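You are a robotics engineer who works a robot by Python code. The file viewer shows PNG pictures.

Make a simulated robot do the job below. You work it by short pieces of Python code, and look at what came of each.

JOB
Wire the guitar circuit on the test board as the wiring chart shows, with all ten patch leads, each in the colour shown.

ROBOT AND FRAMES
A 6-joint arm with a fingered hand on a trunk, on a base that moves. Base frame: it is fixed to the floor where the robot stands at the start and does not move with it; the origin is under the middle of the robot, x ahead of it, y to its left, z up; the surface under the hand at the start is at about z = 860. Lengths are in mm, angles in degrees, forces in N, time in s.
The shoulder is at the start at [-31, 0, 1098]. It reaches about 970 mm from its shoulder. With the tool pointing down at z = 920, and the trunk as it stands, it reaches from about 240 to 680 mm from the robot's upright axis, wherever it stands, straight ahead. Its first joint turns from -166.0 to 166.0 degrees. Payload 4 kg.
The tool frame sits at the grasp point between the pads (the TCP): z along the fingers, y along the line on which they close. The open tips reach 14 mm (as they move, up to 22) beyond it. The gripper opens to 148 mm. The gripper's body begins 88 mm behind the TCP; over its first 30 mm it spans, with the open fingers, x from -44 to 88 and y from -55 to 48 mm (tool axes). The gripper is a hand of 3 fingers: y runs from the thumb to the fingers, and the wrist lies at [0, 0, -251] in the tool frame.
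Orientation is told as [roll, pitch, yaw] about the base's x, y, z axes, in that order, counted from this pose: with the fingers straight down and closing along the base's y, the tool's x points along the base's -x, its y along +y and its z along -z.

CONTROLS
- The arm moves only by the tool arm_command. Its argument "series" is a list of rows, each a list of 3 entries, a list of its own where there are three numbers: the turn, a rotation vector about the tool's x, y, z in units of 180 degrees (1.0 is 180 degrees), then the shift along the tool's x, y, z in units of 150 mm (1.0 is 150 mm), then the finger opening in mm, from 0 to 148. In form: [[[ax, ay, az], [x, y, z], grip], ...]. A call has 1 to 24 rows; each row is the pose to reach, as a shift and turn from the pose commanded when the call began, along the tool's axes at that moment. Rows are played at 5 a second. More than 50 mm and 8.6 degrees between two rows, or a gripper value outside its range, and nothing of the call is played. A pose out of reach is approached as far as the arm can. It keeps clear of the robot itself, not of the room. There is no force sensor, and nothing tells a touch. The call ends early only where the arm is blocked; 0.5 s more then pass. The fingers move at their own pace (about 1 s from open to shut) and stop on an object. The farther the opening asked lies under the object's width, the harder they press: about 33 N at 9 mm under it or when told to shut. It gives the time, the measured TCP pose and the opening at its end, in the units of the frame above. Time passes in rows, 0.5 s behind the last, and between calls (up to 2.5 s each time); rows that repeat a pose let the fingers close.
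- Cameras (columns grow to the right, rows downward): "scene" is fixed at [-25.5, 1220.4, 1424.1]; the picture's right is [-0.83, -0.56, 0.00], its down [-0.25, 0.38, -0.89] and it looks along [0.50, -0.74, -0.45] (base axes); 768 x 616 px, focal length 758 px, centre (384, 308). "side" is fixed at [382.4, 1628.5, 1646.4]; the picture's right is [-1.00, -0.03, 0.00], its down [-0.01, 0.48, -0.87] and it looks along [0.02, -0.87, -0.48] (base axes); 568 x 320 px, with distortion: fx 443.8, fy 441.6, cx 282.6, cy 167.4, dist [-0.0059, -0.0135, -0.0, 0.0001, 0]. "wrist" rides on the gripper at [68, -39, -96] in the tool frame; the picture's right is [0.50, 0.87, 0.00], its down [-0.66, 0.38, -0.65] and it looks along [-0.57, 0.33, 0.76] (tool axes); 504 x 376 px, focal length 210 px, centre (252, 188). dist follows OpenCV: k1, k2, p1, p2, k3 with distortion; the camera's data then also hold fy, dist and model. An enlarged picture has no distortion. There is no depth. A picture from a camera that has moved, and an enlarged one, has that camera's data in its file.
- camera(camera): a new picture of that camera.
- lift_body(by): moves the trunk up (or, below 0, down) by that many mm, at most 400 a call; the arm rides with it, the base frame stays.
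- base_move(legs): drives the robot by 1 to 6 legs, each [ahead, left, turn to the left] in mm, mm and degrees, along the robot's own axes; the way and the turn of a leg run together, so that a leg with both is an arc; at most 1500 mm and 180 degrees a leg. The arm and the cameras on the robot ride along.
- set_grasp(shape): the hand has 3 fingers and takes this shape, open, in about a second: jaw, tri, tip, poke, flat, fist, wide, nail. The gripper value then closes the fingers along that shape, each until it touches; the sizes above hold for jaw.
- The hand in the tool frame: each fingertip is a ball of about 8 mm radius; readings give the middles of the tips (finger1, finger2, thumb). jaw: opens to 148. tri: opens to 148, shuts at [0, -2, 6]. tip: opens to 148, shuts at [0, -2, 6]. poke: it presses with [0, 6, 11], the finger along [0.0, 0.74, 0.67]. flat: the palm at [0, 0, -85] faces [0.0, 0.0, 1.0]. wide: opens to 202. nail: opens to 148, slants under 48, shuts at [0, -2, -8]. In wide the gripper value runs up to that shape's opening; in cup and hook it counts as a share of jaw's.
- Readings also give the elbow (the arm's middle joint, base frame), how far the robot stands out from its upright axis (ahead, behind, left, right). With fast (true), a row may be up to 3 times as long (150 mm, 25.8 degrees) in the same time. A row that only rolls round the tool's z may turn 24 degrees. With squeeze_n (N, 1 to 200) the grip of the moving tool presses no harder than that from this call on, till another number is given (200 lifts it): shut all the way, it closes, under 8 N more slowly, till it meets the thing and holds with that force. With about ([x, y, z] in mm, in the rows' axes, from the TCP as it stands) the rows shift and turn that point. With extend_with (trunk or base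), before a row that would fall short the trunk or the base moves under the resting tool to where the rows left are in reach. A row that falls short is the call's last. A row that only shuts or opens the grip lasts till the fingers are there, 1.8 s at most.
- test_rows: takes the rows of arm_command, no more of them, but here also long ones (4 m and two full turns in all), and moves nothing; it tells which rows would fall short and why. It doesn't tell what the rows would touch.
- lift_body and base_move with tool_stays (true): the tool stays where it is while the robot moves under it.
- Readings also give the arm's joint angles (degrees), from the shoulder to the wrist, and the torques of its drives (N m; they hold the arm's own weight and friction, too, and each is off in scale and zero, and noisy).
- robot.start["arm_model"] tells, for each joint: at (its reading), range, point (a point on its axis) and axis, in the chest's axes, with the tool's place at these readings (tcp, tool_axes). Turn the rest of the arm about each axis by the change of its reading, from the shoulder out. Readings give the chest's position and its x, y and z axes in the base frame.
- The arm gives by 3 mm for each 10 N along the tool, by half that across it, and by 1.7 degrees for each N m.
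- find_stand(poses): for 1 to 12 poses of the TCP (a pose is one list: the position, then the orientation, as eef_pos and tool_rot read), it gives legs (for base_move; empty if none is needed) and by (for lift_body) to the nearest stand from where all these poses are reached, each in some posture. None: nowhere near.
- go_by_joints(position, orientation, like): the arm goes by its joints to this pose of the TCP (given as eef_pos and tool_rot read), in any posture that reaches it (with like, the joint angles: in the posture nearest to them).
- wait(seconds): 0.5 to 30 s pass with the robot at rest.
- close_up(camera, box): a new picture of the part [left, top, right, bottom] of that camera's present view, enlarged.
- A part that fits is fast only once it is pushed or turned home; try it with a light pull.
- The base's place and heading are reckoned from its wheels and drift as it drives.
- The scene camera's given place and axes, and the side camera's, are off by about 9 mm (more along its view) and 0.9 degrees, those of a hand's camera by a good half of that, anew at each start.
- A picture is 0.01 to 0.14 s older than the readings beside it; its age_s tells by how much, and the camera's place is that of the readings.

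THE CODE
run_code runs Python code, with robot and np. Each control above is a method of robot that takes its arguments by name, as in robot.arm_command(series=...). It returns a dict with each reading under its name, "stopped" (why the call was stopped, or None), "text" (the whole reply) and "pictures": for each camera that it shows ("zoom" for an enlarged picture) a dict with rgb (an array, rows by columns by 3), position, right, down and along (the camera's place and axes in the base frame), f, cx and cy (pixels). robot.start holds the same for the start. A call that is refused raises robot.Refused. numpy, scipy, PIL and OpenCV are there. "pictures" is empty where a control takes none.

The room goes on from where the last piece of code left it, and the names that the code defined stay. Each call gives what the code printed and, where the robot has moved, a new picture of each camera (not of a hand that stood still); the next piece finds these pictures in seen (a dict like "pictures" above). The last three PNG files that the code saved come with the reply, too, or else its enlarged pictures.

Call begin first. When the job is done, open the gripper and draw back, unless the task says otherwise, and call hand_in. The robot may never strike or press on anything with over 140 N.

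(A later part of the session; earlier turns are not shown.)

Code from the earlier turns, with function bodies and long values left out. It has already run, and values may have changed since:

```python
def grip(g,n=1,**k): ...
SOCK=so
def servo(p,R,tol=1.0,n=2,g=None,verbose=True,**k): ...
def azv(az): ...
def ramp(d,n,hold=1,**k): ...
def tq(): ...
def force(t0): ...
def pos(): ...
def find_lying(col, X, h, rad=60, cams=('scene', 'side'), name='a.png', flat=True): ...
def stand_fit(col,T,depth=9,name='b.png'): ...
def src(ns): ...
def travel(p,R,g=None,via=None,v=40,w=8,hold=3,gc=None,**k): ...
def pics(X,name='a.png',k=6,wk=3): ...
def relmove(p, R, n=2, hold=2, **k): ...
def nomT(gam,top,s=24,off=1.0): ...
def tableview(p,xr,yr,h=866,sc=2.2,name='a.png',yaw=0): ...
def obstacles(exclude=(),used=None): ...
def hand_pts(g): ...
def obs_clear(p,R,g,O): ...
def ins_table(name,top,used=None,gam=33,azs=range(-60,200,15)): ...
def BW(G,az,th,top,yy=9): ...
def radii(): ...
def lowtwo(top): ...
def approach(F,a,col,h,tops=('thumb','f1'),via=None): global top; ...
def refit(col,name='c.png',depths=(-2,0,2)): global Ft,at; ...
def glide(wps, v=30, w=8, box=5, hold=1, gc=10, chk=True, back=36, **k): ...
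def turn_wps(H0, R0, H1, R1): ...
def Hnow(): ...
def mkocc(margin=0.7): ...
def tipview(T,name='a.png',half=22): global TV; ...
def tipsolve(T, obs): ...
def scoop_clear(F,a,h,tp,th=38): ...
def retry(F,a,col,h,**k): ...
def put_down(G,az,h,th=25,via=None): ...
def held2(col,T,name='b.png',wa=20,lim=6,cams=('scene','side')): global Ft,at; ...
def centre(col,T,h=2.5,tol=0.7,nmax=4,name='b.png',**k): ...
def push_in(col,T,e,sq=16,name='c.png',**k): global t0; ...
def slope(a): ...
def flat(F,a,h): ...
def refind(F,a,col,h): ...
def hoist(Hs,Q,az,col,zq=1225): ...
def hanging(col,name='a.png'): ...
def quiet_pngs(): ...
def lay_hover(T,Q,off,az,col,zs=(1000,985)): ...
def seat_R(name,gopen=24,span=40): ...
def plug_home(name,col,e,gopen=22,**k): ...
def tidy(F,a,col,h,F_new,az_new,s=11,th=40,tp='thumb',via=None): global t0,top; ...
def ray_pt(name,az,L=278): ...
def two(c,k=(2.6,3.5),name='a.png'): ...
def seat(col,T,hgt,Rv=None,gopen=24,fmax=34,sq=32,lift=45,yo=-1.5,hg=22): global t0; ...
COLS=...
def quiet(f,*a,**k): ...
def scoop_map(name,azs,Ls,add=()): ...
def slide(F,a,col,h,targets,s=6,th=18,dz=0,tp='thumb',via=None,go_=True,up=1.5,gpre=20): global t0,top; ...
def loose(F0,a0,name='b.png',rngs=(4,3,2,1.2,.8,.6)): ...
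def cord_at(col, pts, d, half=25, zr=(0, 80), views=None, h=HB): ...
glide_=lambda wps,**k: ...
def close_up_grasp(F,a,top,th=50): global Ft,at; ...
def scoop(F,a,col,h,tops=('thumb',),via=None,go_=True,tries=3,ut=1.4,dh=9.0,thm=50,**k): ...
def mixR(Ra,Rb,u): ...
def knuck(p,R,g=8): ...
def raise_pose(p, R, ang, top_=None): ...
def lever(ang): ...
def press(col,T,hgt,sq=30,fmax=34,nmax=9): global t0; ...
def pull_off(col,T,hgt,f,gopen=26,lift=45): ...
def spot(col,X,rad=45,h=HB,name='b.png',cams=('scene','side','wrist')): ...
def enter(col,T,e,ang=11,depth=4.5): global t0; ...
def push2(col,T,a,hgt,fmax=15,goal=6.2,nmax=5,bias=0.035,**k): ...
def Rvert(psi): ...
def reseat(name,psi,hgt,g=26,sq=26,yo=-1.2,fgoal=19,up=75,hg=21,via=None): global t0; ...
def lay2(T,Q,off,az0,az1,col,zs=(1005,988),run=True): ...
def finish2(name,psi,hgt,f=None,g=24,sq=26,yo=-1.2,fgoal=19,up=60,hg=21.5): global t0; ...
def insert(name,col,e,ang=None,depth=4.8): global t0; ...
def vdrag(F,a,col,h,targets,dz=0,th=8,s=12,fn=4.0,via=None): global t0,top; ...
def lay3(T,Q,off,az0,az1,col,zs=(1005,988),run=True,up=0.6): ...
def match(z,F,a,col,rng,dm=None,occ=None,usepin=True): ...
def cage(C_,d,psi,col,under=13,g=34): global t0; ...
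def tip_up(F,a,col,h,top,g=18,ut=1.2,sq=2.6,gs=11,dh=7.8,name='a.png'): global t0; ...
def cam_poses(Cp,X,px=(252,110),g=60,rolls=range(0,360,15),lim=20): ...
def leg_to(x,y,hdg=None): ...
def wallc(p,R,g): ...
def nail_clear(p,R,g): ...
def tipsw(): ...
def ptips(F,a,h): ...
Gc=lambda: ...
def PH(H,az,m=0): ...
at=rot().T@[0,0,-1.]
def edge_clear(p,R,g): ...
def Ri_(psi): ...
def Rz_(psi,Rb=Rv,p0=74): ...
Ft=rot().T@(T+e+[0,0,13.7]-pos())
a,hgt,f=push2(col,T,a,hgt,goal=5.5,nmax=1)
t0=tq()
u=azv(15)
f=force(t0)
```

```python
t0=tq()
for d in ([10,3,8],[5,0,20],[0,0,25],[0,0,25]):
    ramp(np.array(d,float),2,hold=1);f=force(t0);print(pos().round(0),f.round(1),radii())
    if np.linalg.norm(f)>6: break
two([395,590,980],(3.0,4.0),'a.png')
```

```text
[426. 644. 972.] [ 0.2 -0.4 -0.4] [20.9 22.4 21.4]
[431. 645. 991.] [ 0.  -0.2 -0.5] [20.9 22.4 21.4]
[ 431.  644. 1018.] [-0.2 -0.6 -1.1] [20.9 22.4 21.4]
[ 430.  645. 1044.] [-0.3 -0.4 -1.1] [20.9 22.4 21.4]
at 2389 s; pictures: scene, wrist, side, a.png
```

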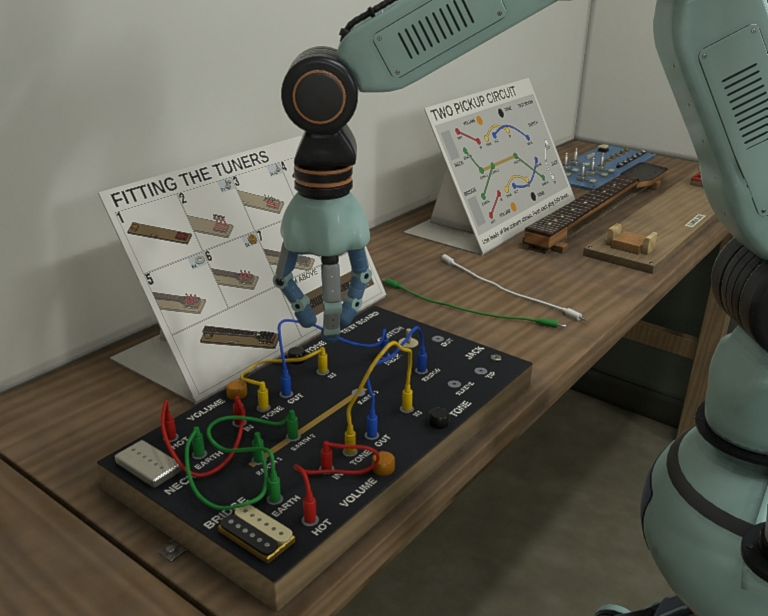

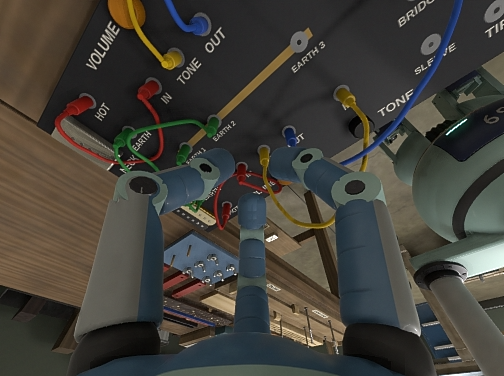

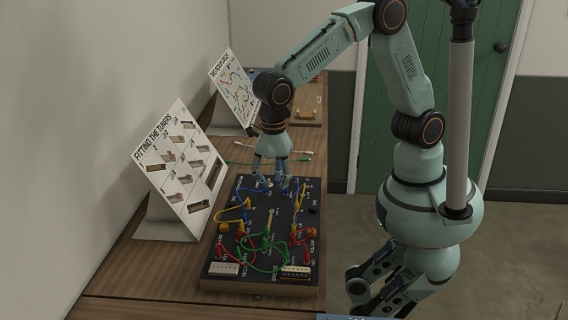

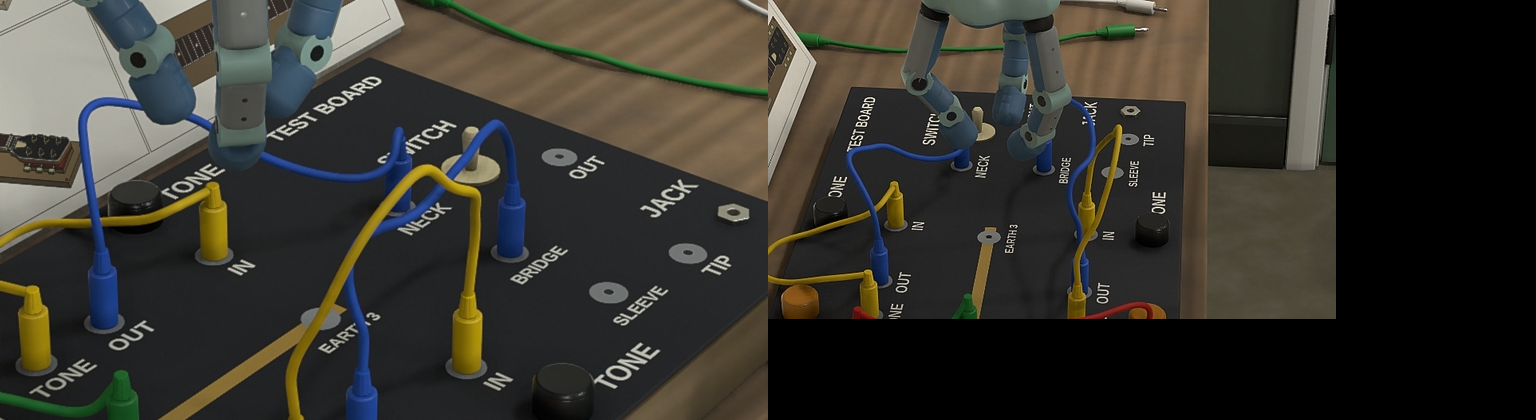

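```python
ramp([0,0,50],2,hold=1)
for n in('BV_OUT','BV_TONE','BT_IN','SW_BRIDGE'):
    print(n,end='');stand_fit(COLS[n],SOCK[n],13.7,name=None)
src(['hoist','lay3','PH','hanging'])
```

```text
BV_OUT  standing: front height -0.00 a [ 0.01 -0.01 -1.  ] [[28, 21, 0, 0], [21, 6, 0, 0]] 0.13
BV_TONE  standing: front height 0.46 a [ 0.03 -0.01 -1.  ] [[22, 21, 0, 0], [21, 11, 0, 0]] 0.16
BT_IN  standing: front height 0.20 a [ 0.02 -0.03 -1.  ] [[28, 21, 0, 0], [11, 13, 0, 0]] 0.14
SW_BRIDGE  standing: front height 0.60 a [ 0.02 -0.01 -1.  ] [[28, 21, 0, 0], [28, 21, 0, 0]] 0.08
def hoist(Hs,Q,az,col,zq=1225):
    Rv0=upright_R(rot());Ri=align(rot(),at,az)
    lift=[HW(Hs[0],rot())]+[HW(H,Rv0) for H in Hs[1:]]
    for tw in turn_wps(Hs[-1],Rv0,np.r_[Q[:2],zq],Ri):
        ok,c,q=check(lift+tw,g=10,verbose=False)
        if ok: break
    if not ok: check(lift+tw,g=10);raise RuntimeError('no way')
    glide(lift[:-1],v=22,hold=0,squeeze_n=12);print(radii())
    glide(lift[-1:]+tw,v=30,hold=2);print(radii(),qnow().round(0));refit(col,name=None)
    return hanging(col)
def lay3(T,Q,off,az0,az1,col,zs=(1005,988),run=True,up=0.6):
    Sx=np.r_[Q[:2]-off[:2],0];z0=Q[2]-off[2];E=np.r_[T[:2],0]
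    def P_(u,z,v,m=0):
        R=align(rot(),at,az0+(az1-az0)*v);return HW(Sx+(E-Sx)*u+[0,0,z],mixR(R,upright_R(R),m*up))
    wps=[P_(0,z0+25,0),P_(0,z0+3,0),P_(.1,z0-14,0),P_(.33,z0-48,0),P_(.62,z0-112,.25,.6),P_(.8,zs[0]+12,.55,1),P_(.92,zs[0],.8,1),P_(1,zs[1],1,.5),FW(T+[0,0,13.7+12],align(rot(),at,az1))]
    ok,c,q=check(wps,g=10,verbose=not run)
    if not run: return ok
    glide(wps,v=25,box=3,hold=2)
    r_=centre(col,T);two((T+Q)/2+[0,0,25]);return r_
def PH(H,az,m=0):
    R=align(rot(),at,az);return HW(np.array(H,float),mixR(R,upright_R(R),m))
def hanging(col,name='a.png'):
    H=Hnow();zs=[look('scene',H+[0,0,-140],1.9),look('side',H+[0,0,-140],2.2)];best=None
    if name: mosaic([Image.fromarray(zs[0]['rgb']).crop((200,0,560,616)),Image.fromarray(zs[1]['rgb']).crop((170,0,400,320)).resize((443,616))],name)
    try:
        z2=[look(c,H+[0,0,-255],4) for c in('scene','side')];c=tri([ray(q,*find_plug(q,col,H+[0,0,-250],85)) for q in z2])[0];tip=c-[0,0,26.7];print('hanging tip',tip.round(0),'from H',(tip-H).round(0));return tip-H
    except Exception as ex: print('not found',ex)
at 2389 s; pictures: scene, wrist, side, 4986_zoom.png, 4987_zoom.png, 4988_zoom.png
```

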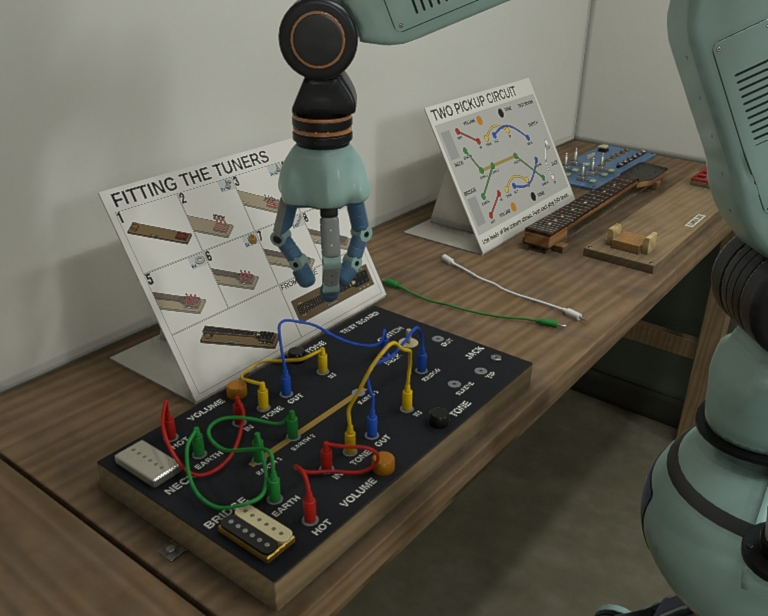

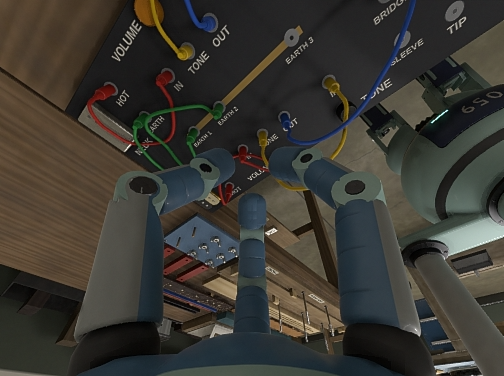

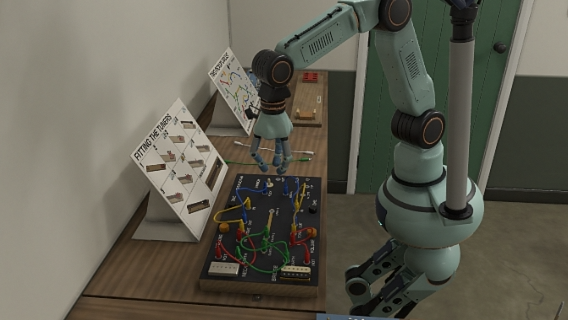

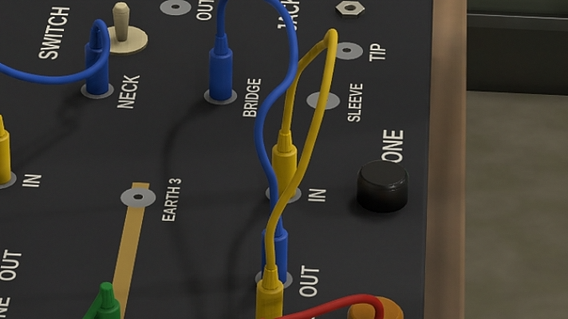

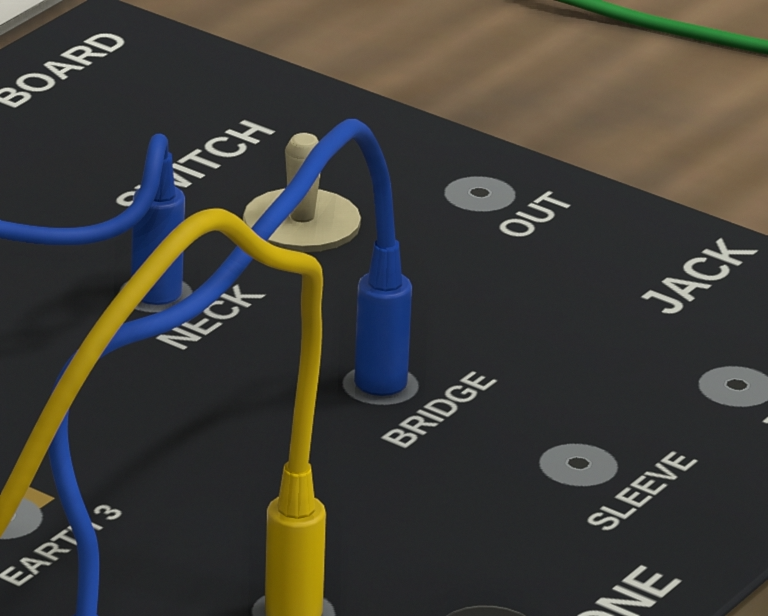

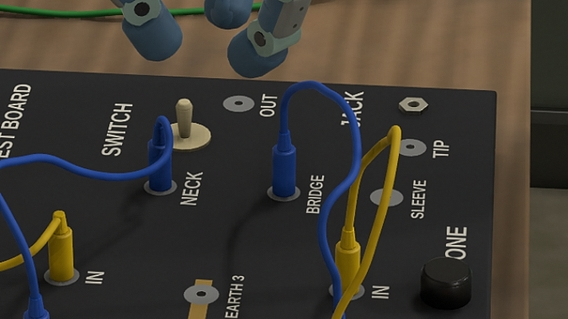

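```python
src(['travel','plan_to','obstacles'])
def vert_table(name,azs=range(-60,200,15),g=26):
    print(name,' '.join('%d:%d(%s)'%(psi,min(c.values()),min(c,key=c.get)) for psi in azs for c in [obs_clear(SOCK[name]+[0,0,24]-1.2*Rvert(psi)[:,1],Rvert(psi),g,obstacles([name]))]))
for n in('SW_BRIDGE','BV_TONE','BT_IN'): vert_table(n)
for n in('SLEEVE','E3','SW_OUT','TIP'): ins_table(n,'thumb')
```

```text
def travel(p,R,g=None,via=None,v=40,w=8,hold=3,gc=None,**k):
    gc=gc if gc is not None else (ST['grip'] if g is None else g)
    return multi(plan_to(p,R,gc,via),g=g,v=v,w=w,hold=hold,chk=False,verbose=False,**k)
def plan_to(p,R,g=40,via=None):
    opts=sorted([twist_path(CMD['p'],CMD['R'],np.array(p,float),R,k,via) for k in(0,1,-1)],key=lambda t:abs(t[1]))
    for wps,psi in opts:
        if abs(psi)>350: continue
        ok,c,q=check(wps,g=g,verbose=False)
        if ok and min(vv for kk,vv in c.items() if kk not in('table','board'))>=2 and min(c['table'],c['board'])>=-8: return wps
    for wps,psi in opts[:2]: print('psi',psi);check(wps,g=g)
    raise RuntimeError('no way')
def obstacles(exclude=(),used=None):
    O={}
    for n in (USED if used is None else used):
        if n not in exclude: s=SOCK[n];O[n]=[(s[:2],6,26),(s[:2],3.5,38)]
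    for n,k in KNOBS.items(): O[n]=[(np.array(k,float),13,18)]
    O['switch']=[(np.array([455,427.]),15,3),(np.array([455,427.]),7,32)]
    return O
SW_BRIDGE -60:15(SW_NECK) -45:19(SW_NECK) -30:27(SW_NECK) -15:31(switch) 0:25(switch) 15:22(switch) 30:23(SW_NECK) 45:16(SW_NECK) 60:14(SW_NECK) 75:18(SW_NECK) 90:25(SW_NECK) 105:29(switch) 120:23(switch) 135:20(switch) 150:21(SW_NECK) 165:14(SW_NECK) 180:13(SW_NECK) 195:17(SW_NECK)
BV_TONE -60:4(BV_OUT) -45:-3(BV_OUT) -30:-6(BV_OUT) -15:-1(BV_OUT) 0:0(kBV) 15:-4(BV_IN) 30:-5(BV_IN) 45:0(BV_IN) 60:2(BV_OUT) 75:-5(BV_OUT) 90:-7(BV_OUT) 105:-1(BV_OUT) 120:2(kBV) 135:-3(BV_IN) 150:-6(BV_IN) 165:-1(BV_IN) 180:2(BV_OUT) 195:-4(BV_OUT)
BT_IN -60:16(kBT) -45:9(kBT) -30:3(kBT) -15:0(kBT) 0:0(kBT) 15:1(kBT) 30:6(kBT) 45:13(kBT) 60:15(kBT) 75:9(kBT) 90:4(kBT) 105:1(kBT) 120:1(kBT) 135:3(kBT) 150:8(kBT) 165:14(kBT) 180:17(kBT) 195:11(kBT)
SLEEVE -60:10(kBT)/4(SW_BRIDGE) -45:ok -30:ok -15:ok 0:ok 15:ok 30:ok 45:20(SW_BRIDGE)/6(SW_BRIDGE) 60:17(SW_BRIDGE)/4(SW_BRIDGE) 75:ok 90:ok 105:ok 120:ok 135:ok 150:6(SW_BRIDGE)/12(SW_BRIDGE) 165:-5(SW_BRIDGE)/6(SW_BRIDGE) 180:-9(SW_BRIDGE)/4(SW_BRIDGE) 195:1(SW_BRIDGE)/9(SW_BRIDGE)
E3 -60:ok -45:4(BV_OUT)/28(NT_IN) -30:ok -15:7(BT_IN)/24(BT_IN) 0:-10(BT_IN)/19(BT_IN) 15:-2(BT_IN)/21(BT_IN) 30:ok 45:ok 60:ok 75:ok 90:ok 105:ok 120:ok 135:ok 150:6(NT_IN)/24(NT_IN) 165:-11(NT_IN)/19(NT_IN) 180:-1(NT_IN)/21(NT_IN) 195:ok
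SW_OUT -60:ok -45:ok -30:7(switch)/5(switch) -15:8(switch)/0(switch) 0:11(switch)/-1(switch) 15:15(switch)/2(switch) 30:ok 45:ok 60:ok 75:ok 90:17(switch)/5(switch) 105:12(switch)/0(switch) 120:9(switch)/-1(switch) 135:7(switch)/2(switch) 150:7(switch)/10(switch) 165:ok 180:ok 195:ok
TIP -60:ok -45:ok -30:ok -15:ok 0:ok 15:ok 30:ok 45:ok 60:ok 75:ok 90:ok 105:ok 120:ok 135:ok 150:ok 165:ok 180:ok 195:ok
at 2389 s; pictures: none, as the robot has not moved
```

```python
def ease_out(steps,lim=5):
    global t0
    for d in steps:
        t0=tq();ramp(np.array(d,float),2,hold=1);f=force(t0);print(pos().round(0),f.round(1),radii())
        if np.linalg.norm(f)>lim: return False
    return True
Tn=SOCK['SW_BRIDGE'];R=Rvert(108);pv=Tn+[0,0,27.5]-1.2*R[:,1]
travel(pv+[0,0,120],R,g=40,squeeze_n=200,hold=2);servo(pv+[0,0,100],R,verbose=False)
t0=tq();ramp([0,0,-90],8,hold=1);print(force(t0).round(1),radii());pics(Tn+[0,0,40],'a.png',k=4,wk=1.5);
```

```text
[0.9 0.3 0.7] [28.5 28.3 28.3]
at 2396 s; pictures: scene, wrist, side, a.png
```

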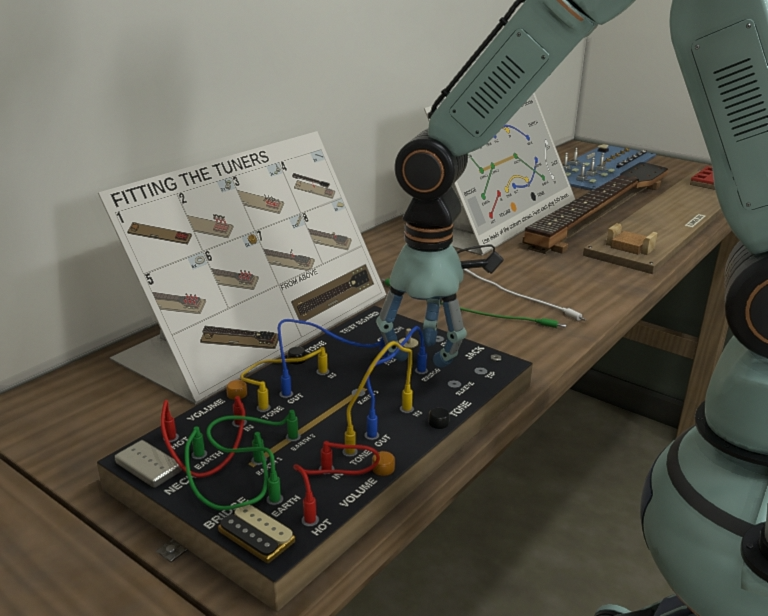

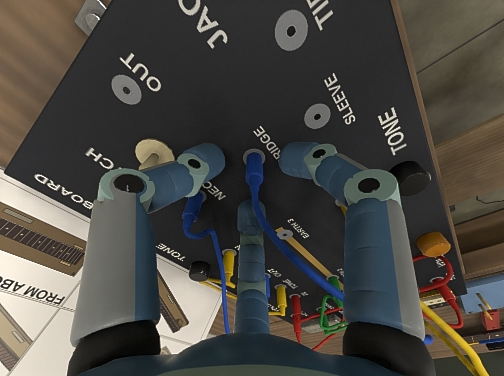

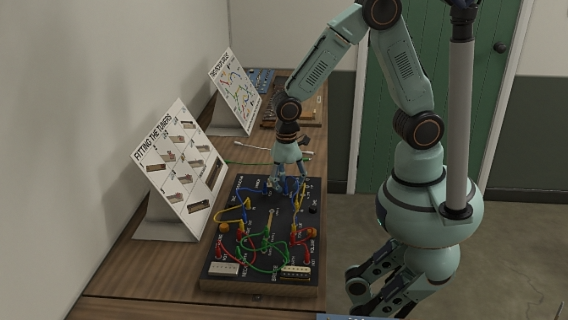

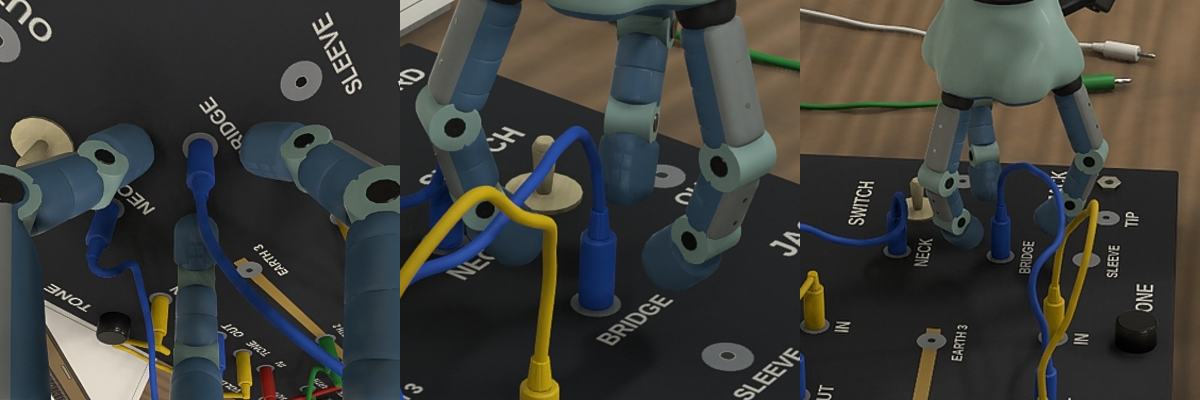

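```python
def repress(name,psi,hgt=0.5,g=30,sq=26,fgoal=20):
    global t0
    T_=SOCK[name];c_=COLS[name];R=Rvert(psi);pv=T_+[0,0,hgt+27]-1.2*R[:,1]
    relmove(pv,R,n=2,hold=1,g=g);servo(pv,R,tol=0.9,verbose=False)
    t0=tq();grip(0,2,squeeze_n=sq);print(' grip',force(t0).round(1),radii());t0=tq();z0=pos()[2]-hgt
    for i in range(5):
        ramp([0,0,-(4.5 if i==0 else 1.8)],2 if i==0 else 1,hold=1);f=force(t0);Fs,as_,info=stand_fit(c_,T_,13.7-hgt,name=None);hgt=max(0,Fs[2]-T_[2]);slip=z0-(pos()[2]-hgt);print('   force',f.round(1),'slip %.1f'%slip,radii())
        if f[2]>fgoal or slip>5 or np.linalg.norm(f[:2])>7 or radii().min()<5: break
    ramp([0,0,f[2]*0.3],2,hold=1)
    for i in range(4):
        f=force(t0);print('   pull',f[2].round(1),end='')
        if f[2]<-2.0: break
        ramp([0,0,np.clip((f[2]+2.5)*0.28,0.8,2.3)],1,hold=1)
    print();ramp([0,0,-1.2],1,hold=0);grip(g,2)
repress('SW_BRIDGE',108,0.6,g=36)
print(ease_out([[0,0,25]]*4));stand_fit('blue',Tn,13.7,name='a.png');two([395,520,950],(3.0,4.0),'b.png')
```

```text
grip [-0.3  0.6 -8.1] [10.6 11.9  8.6]
  standing: front height 0.65 a [ 0.   -0.03 -1.  ] [[6, 15, 0, 0], [6, 14, 0, 0]] 0.13
   force [-0.   1.7 12.8] slip 0.3 [10.6 11.9  7.6]
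  standing: front height 0.61 a [ 0.02 -0.03 -1.  ] [[6, 16, 0, 0], [6, 14, 0, 0]] 0.13
   force [ 0.6  1.5 18.2] slip 0.6 [10.6 11.9  7.6]
  standing: front height 0.12 a [ 0.01 -0.04 -1.  ] [[6, 16, 0, 0], [5, 14, 0, 0]] 0.13
   force [-0.   1.6 21.2] slip 1.1 [ 9.1 11.9  7.6]
   pull 4.3   pull -2.9
[401. 477. 950.] [0.  0.4 0.1] [26.5 26.4 26.3]
[399. 477. 976.] [-0.7 -0.6 -0.8] [26.5 26.4 26.3]
[ 399.  477. 1000.] [-0.2  0.1  0. ] [26.5 26.4 26.3]
[ 399.  476. 1025.] [-0.3  0.2 -0.2] [26.5 26.4 26.3]
True
  standing: front height 0.13 a [ 0.01 -0.01 -1.  ] [[28, 21, 0, 0], [28, 21, 0, 0]] 0.1
at 2410 s; pictures: scene, wrist, side, a.png, b.png
```

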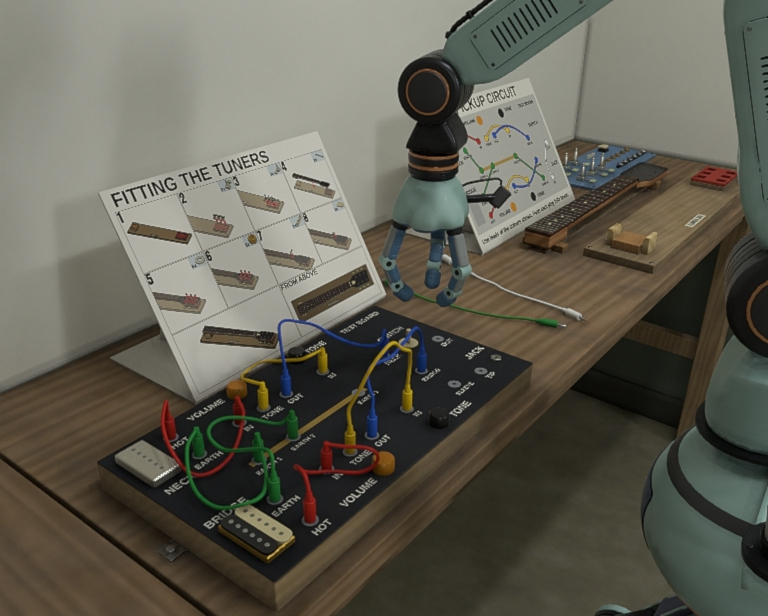

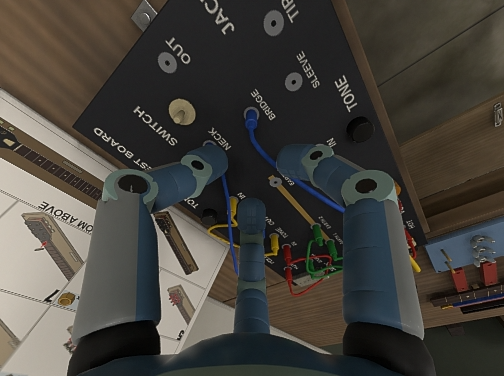

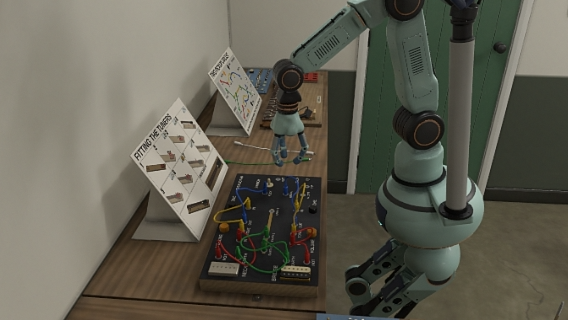

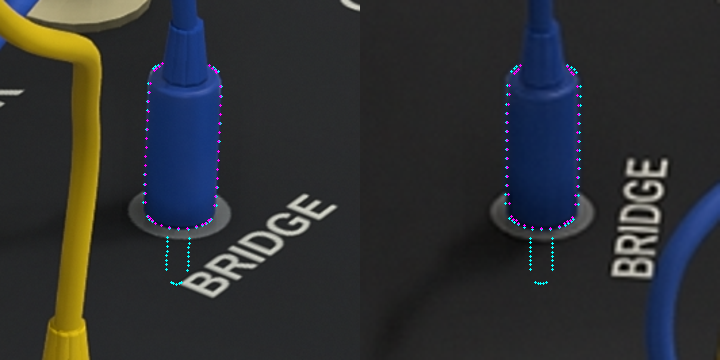

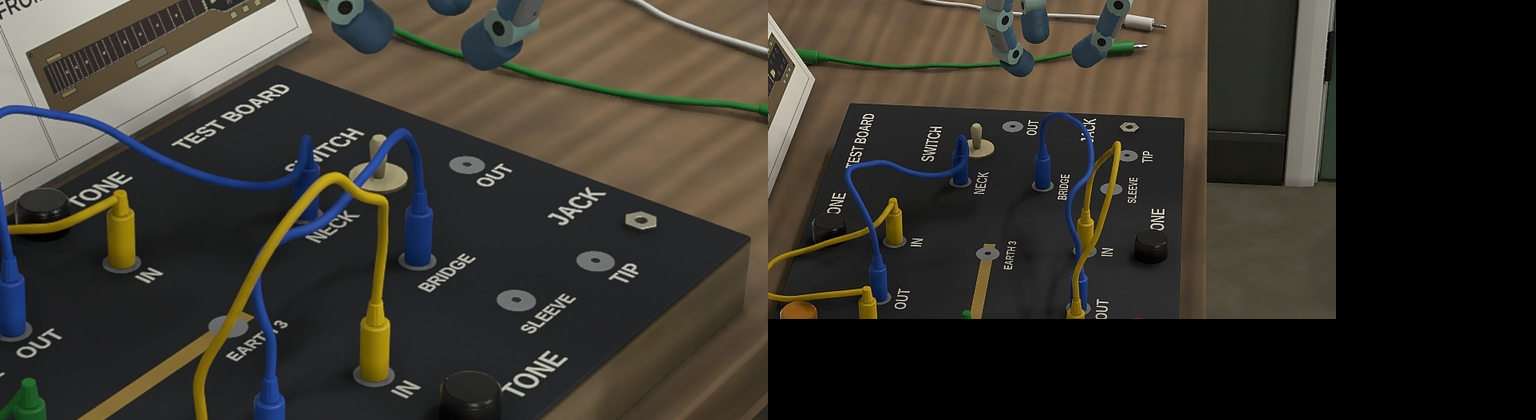

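```python
col='green';h=860
F,a=find_lying(col,(336,193),h+6,40,('scene','side'),'b.png');F,a=flat(F,a,h)
F,a=approach(F,a,col,h,('thumb',),[np.array([395,400,1060.]),np.array([340,200,990.])]);print(F,a)
pics(F,'a.png',k=5,wk=2);
```

```text
fit F [324.09 184.47 866.03] a [-0.98 -0.18  0.  ] [[28, 16, 0, 0], [23, 8, 0, 0]] 0.11
az -170
top thumb [ 27.  25. 116.  -8.  45. -31.]
fit F [324.87 184.7  866.  ] a [-0.98 -0.17 -0.  ] [[28, 12, 0, 0]] 0.11
[324.87 184.7  866.  ] [-0.98 -0.17 -0.  ]
at 2414 s; pictures: scene, wrist, side, b.png, a.png
```

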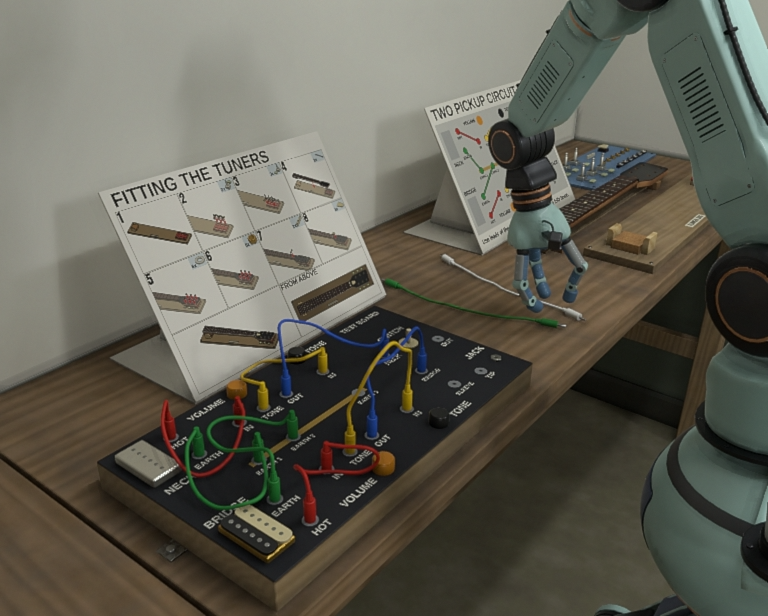

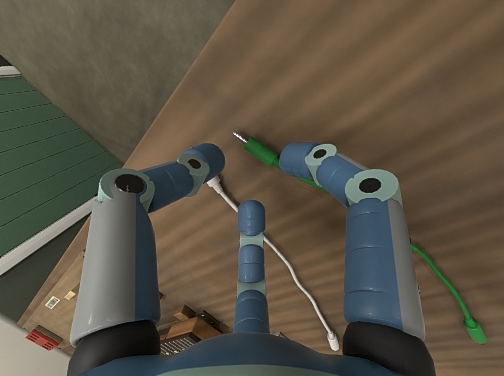

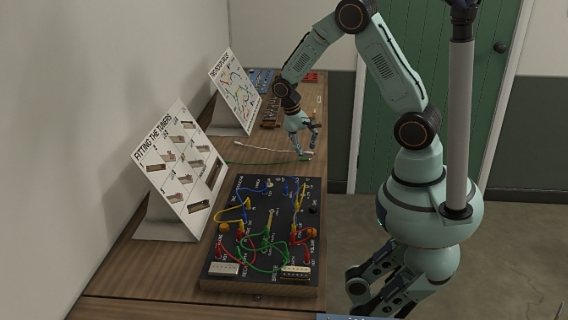

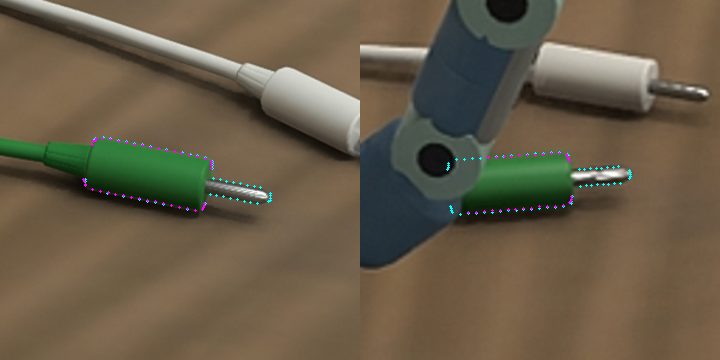

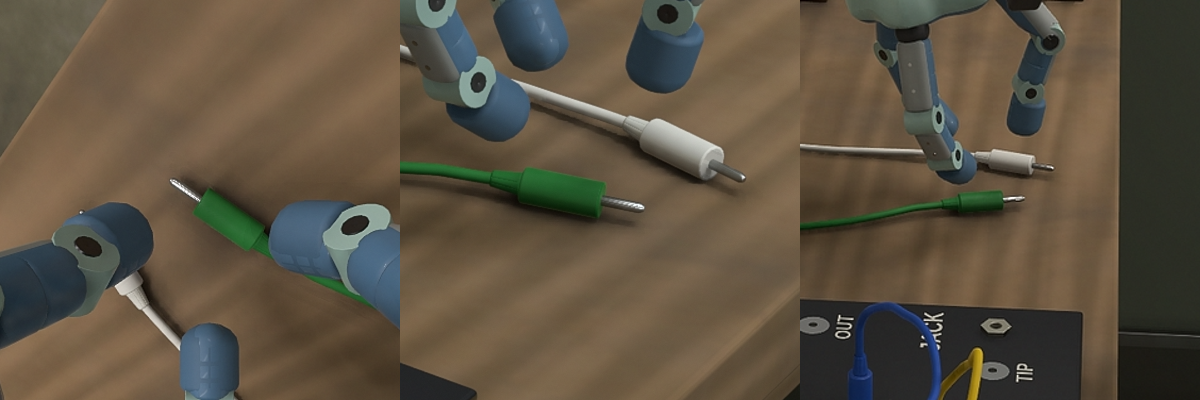

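```python
F,a,ok=scoop(F,a,col,h,thm=47,dh=9.3,go_=False,tries=1);print(ok,Ft,at,radii())
```

```text
fit F [323.25 182.96 866.  ] a [-0.98 -0.18 -0.  ] [[15, 4, 0, 0]] 0.04
 pressed 10.3 [[-27.8, -16.8, 11.1], [-28.1, 17.1, 10.6], [0.6, -0.1, 19.8]]
F [322.9 186.1 866.3] slope 12.2 az -170.0 [[19, 8, 0, 0], [18, 8, 0, 0], [13, 4, 0, 0]] 0.25
  s [25.8 25.2 -0. ] dist [15.7 18.2 13. ] gaps [161.  94. 104.] angle to tool 60 r [16.2 16.4 16.4]
F [322.2 183.  864.3] slope 18.5 az -170.9 [[24, 12, 0, 0], [18, 6, 0, 0], [14, 4, 0, 0]] 0.24
  s [25.1 26.   1. ] dist [19.7 17.6 16.1] gaps [ 94. 165. 101.] angle to tool 53 r [17.7 18.  17.2]
 tipped, force 11.5, tips at 10.1
 closed 9.7 [[-22.2, -16.8, 11.8], [-21.6, 13.8, 11.2], [0.9, -0.1, 19.2]]
F [324.2 182.9 864.7] slope 1.9 az -166.9 [[11, 6, 0, 0], [12, 4, 0, 0], [6, 4, 0, 0]] 0.19
  s [23.2 20.9 -0.5] dist [17.5 15.3 14.6] gaps [ 71.  65. 224.] angle to tool 70 r [15.3 13.3 11.9]
try 0 sank
fit F [324.28 185.08 866.01] a [-0.99 -0.17 -0.  ] [[28, 16, 0, 0]] 0.14
False [-0.87 -4.39 22.12] [-0.08 -0.41  0.91] [27.1 26.9 26.3]
at 2422 s; pictures: scene, wrist, side, c.png, a.png
```

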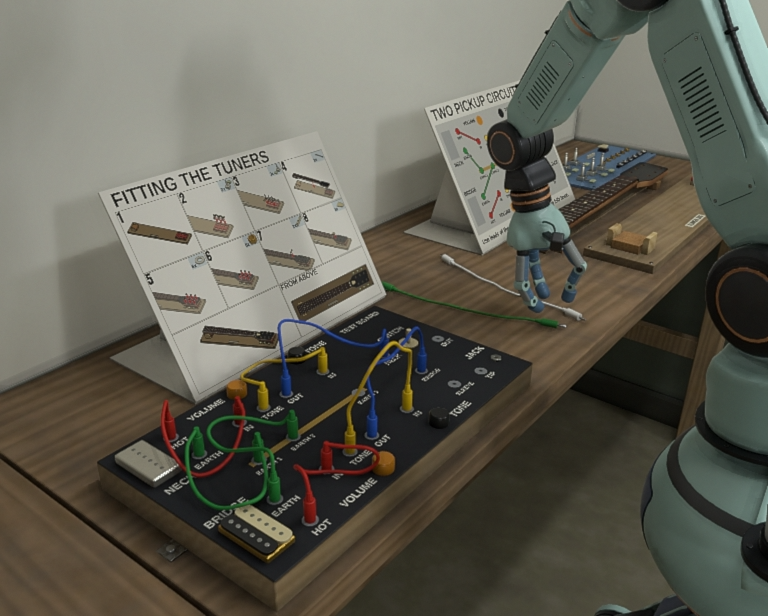

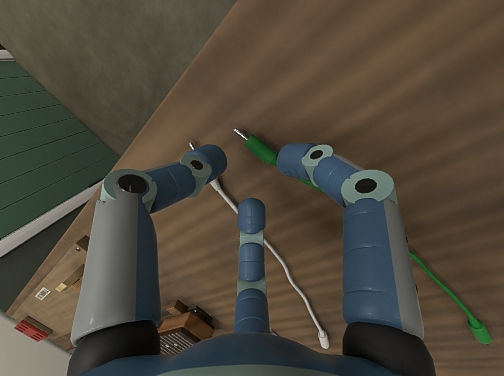

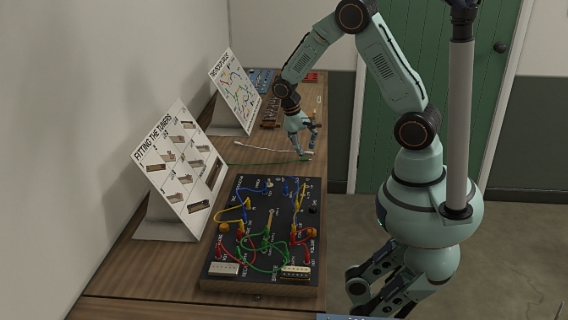

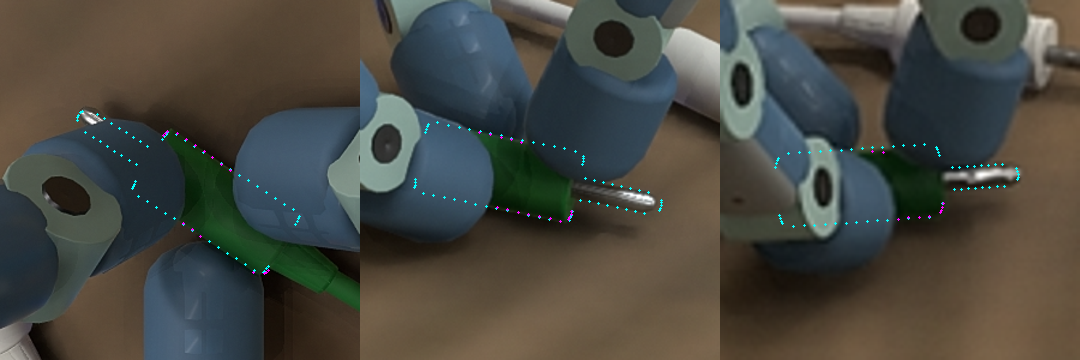

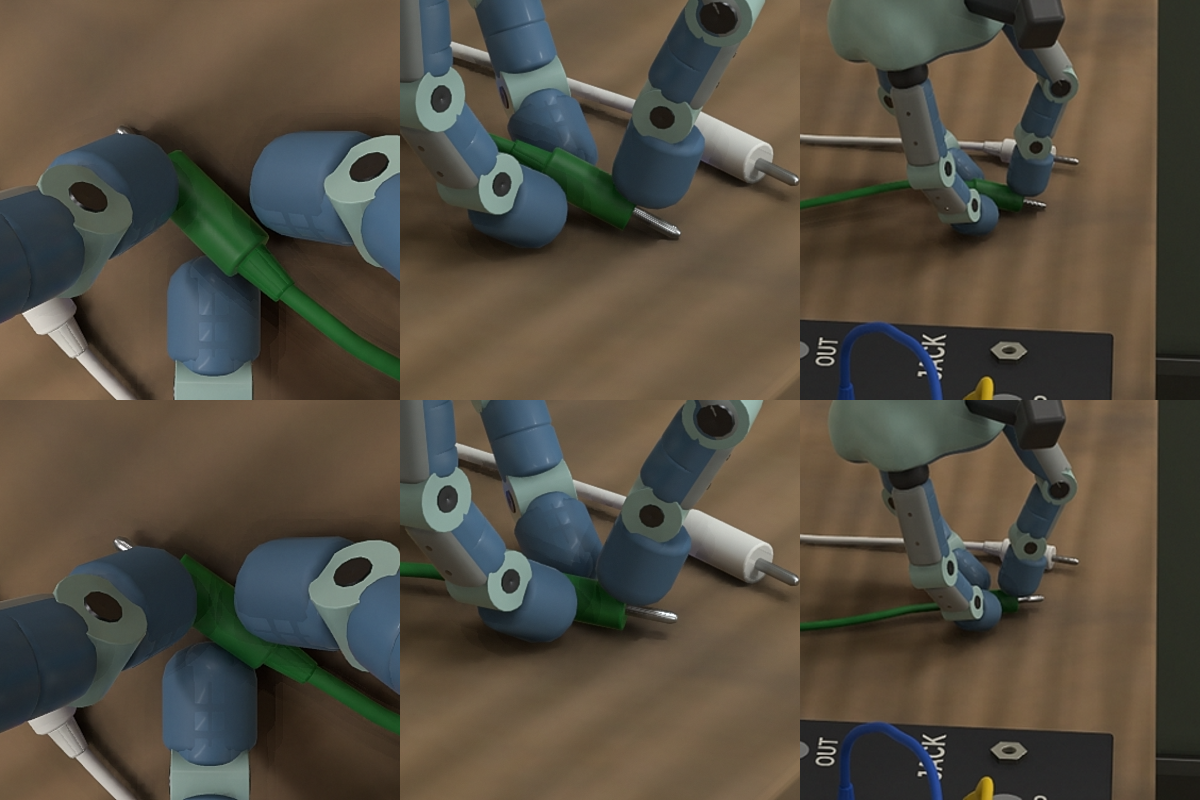

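```python
F,a,ok=scoop(F,a,col,h,thm=47,dh=9.3,ut=2.4,go_=False,tries=1);print(ok,Ft,at,radii())
```

```text
fit F [323.84 184.36 866.  ] a [-0.99 -0.17 -0.  ] [[18, 5, 0, 0]] 0.07
 pressed 7.1 [[-25.5, -16.0, 10.5], [-25.9, 18.4, 11.0], [2.6, 1.0, 20.9]]
F [323.1 183.9 865.4] slope 19.4 az -170.4 [[21, 10, 0, 0], [18, 5, 0, 0], [12, 8, 0, 0]] 0.3
  s [24.7 23.3 -0.3] dist [16.9 17.8 16.4] gaps [162.  96. 102.] angle to tool 53 r [17.2 16.1 17.4]
 tipped, force 7.7, tips at 10.8
 closed 5.3 [[-21.1, -14.8, 11.5], [-19.9, 15.8, 10.8], [6.4, 1.4, 19.8]]
F [322.  184.3 865.6] slope 17.3 az -173.8 [[18, 4, 0, 0], [16, 7, 0, 0], [10, 4, 0, 0]] 0.14
  s [22.8 23.2 -0.1] dist [15.9 14.9 15.1] gaps [170.  89. 100.] angle to tool 55 r [15.1 14.  15.8]
try 0 ok
tilt 47
tilt1 [15.1 13.8 14.9] [-1.  -0.2 -5. ]
g8 [15.3 13.8 13.4]
tilt2 [15.3 13.8 13. ] [-1.6 -0.6 -5.4] [12.7 12.4]
g5 [13.5 11.6 12.3]
lifted [13.1 11.1 10.4]
g2 [13.1 11.1 10.4]
F [321.8 182.  885. ] slope 13.1 az -161.6 [[4, 6, 0, 0], [12, 11, 0, 0], [8, 16, 0, 0]] 0.18
  s [23.9 18.2 12.8] dist [12.  15.3 17.1] gaps [102. 165.  94.] angle to tool 31 r [13.1 11.1 10.4]
True [-0.76 -5.33 21.02] [-0.14 -0.5   0.85] [13.1 11.1 10.4]
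at 2432 s; pictures: scene, wrist, side, a.png, b.png, c.png
```

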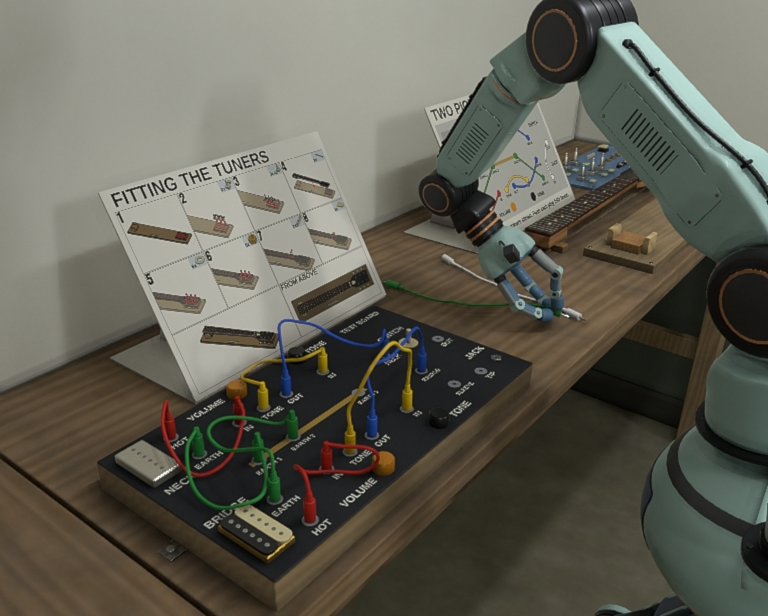

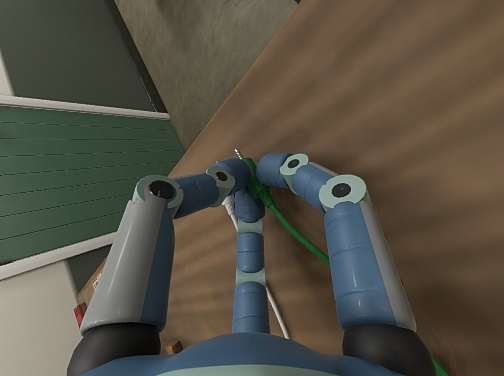

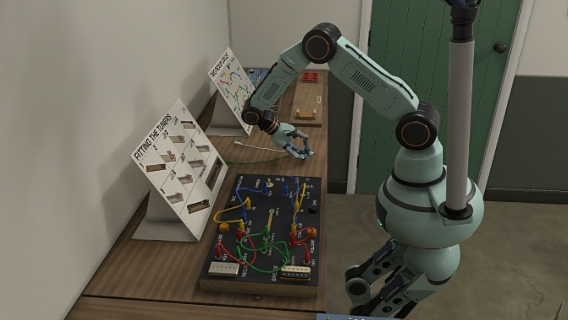

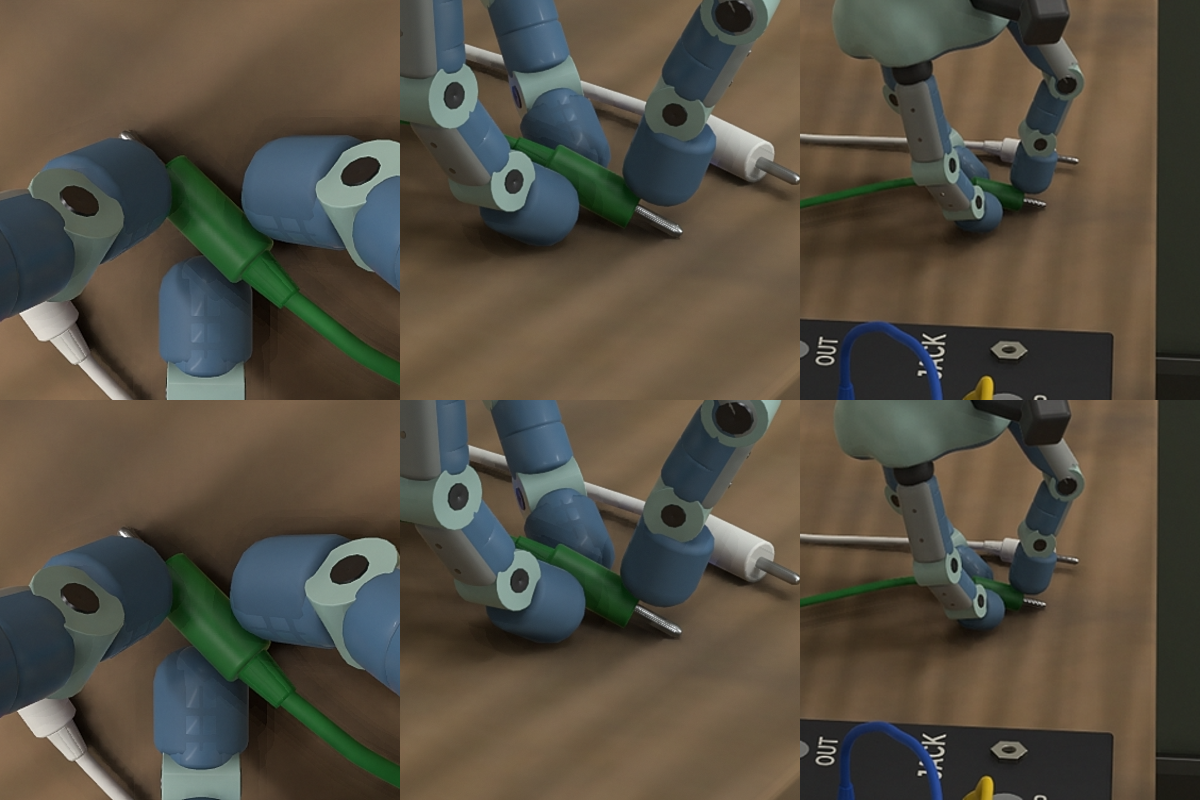

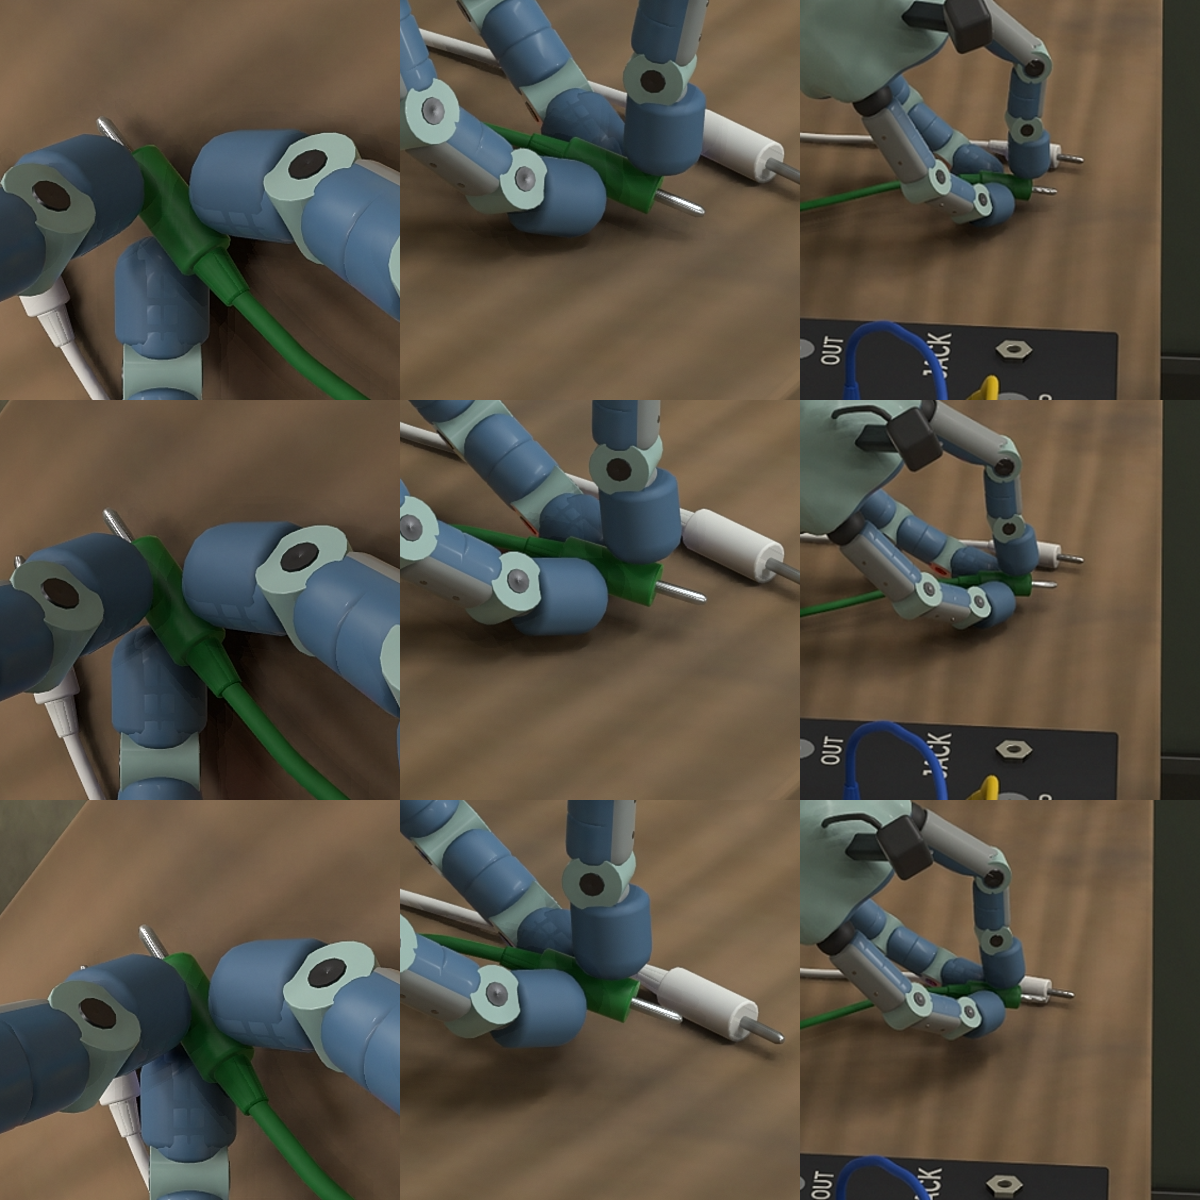

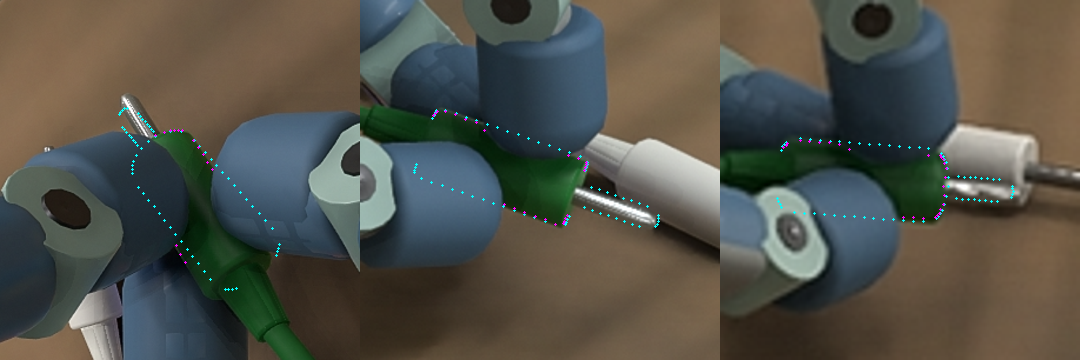

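```python
H0=Hnow();print(H0);at=np.array([-0.03,-0.49,0.87]);at/=np.linalg.norm(at);Ft=np.array([0,-5.,23.])
off=hoist([H0+[2,0,25],np.array([395,203,985.]),np.array([450,215,1100.]),np.array([440,225,1205.])],np.array([385,240,0.]),-5,col,zq=1205);print(Ft,at,off)
```

```text
[355.03 193.14 893.09]
[13.1 10.5  9.8]
[12.8 10.5  9.8] [ 38. -22. 121.  26.  51. -40.]
F [ 380.   240.4 1169.8] slope 87.5 az -93.3 [[10, 0, 0, 0], [6, 12, 0, 0], [5, 13, 0, 0]] 0.11
  s [22.4 20.6 12.8] dist [12.9 15.  14.2] gaps [146.  93. 121.] angle to tool 29 r [12.8 10.5  9.8]
hanging tip [431. 238. 954.] from H [  51.   -4. -252.]
[ 0.71 -7.11 20.66] [-0.07 -0.49  0.87] [  50.64   -4.12 -252.22]
at 2442 s; pictures: scene, wrist, side, a.png
```

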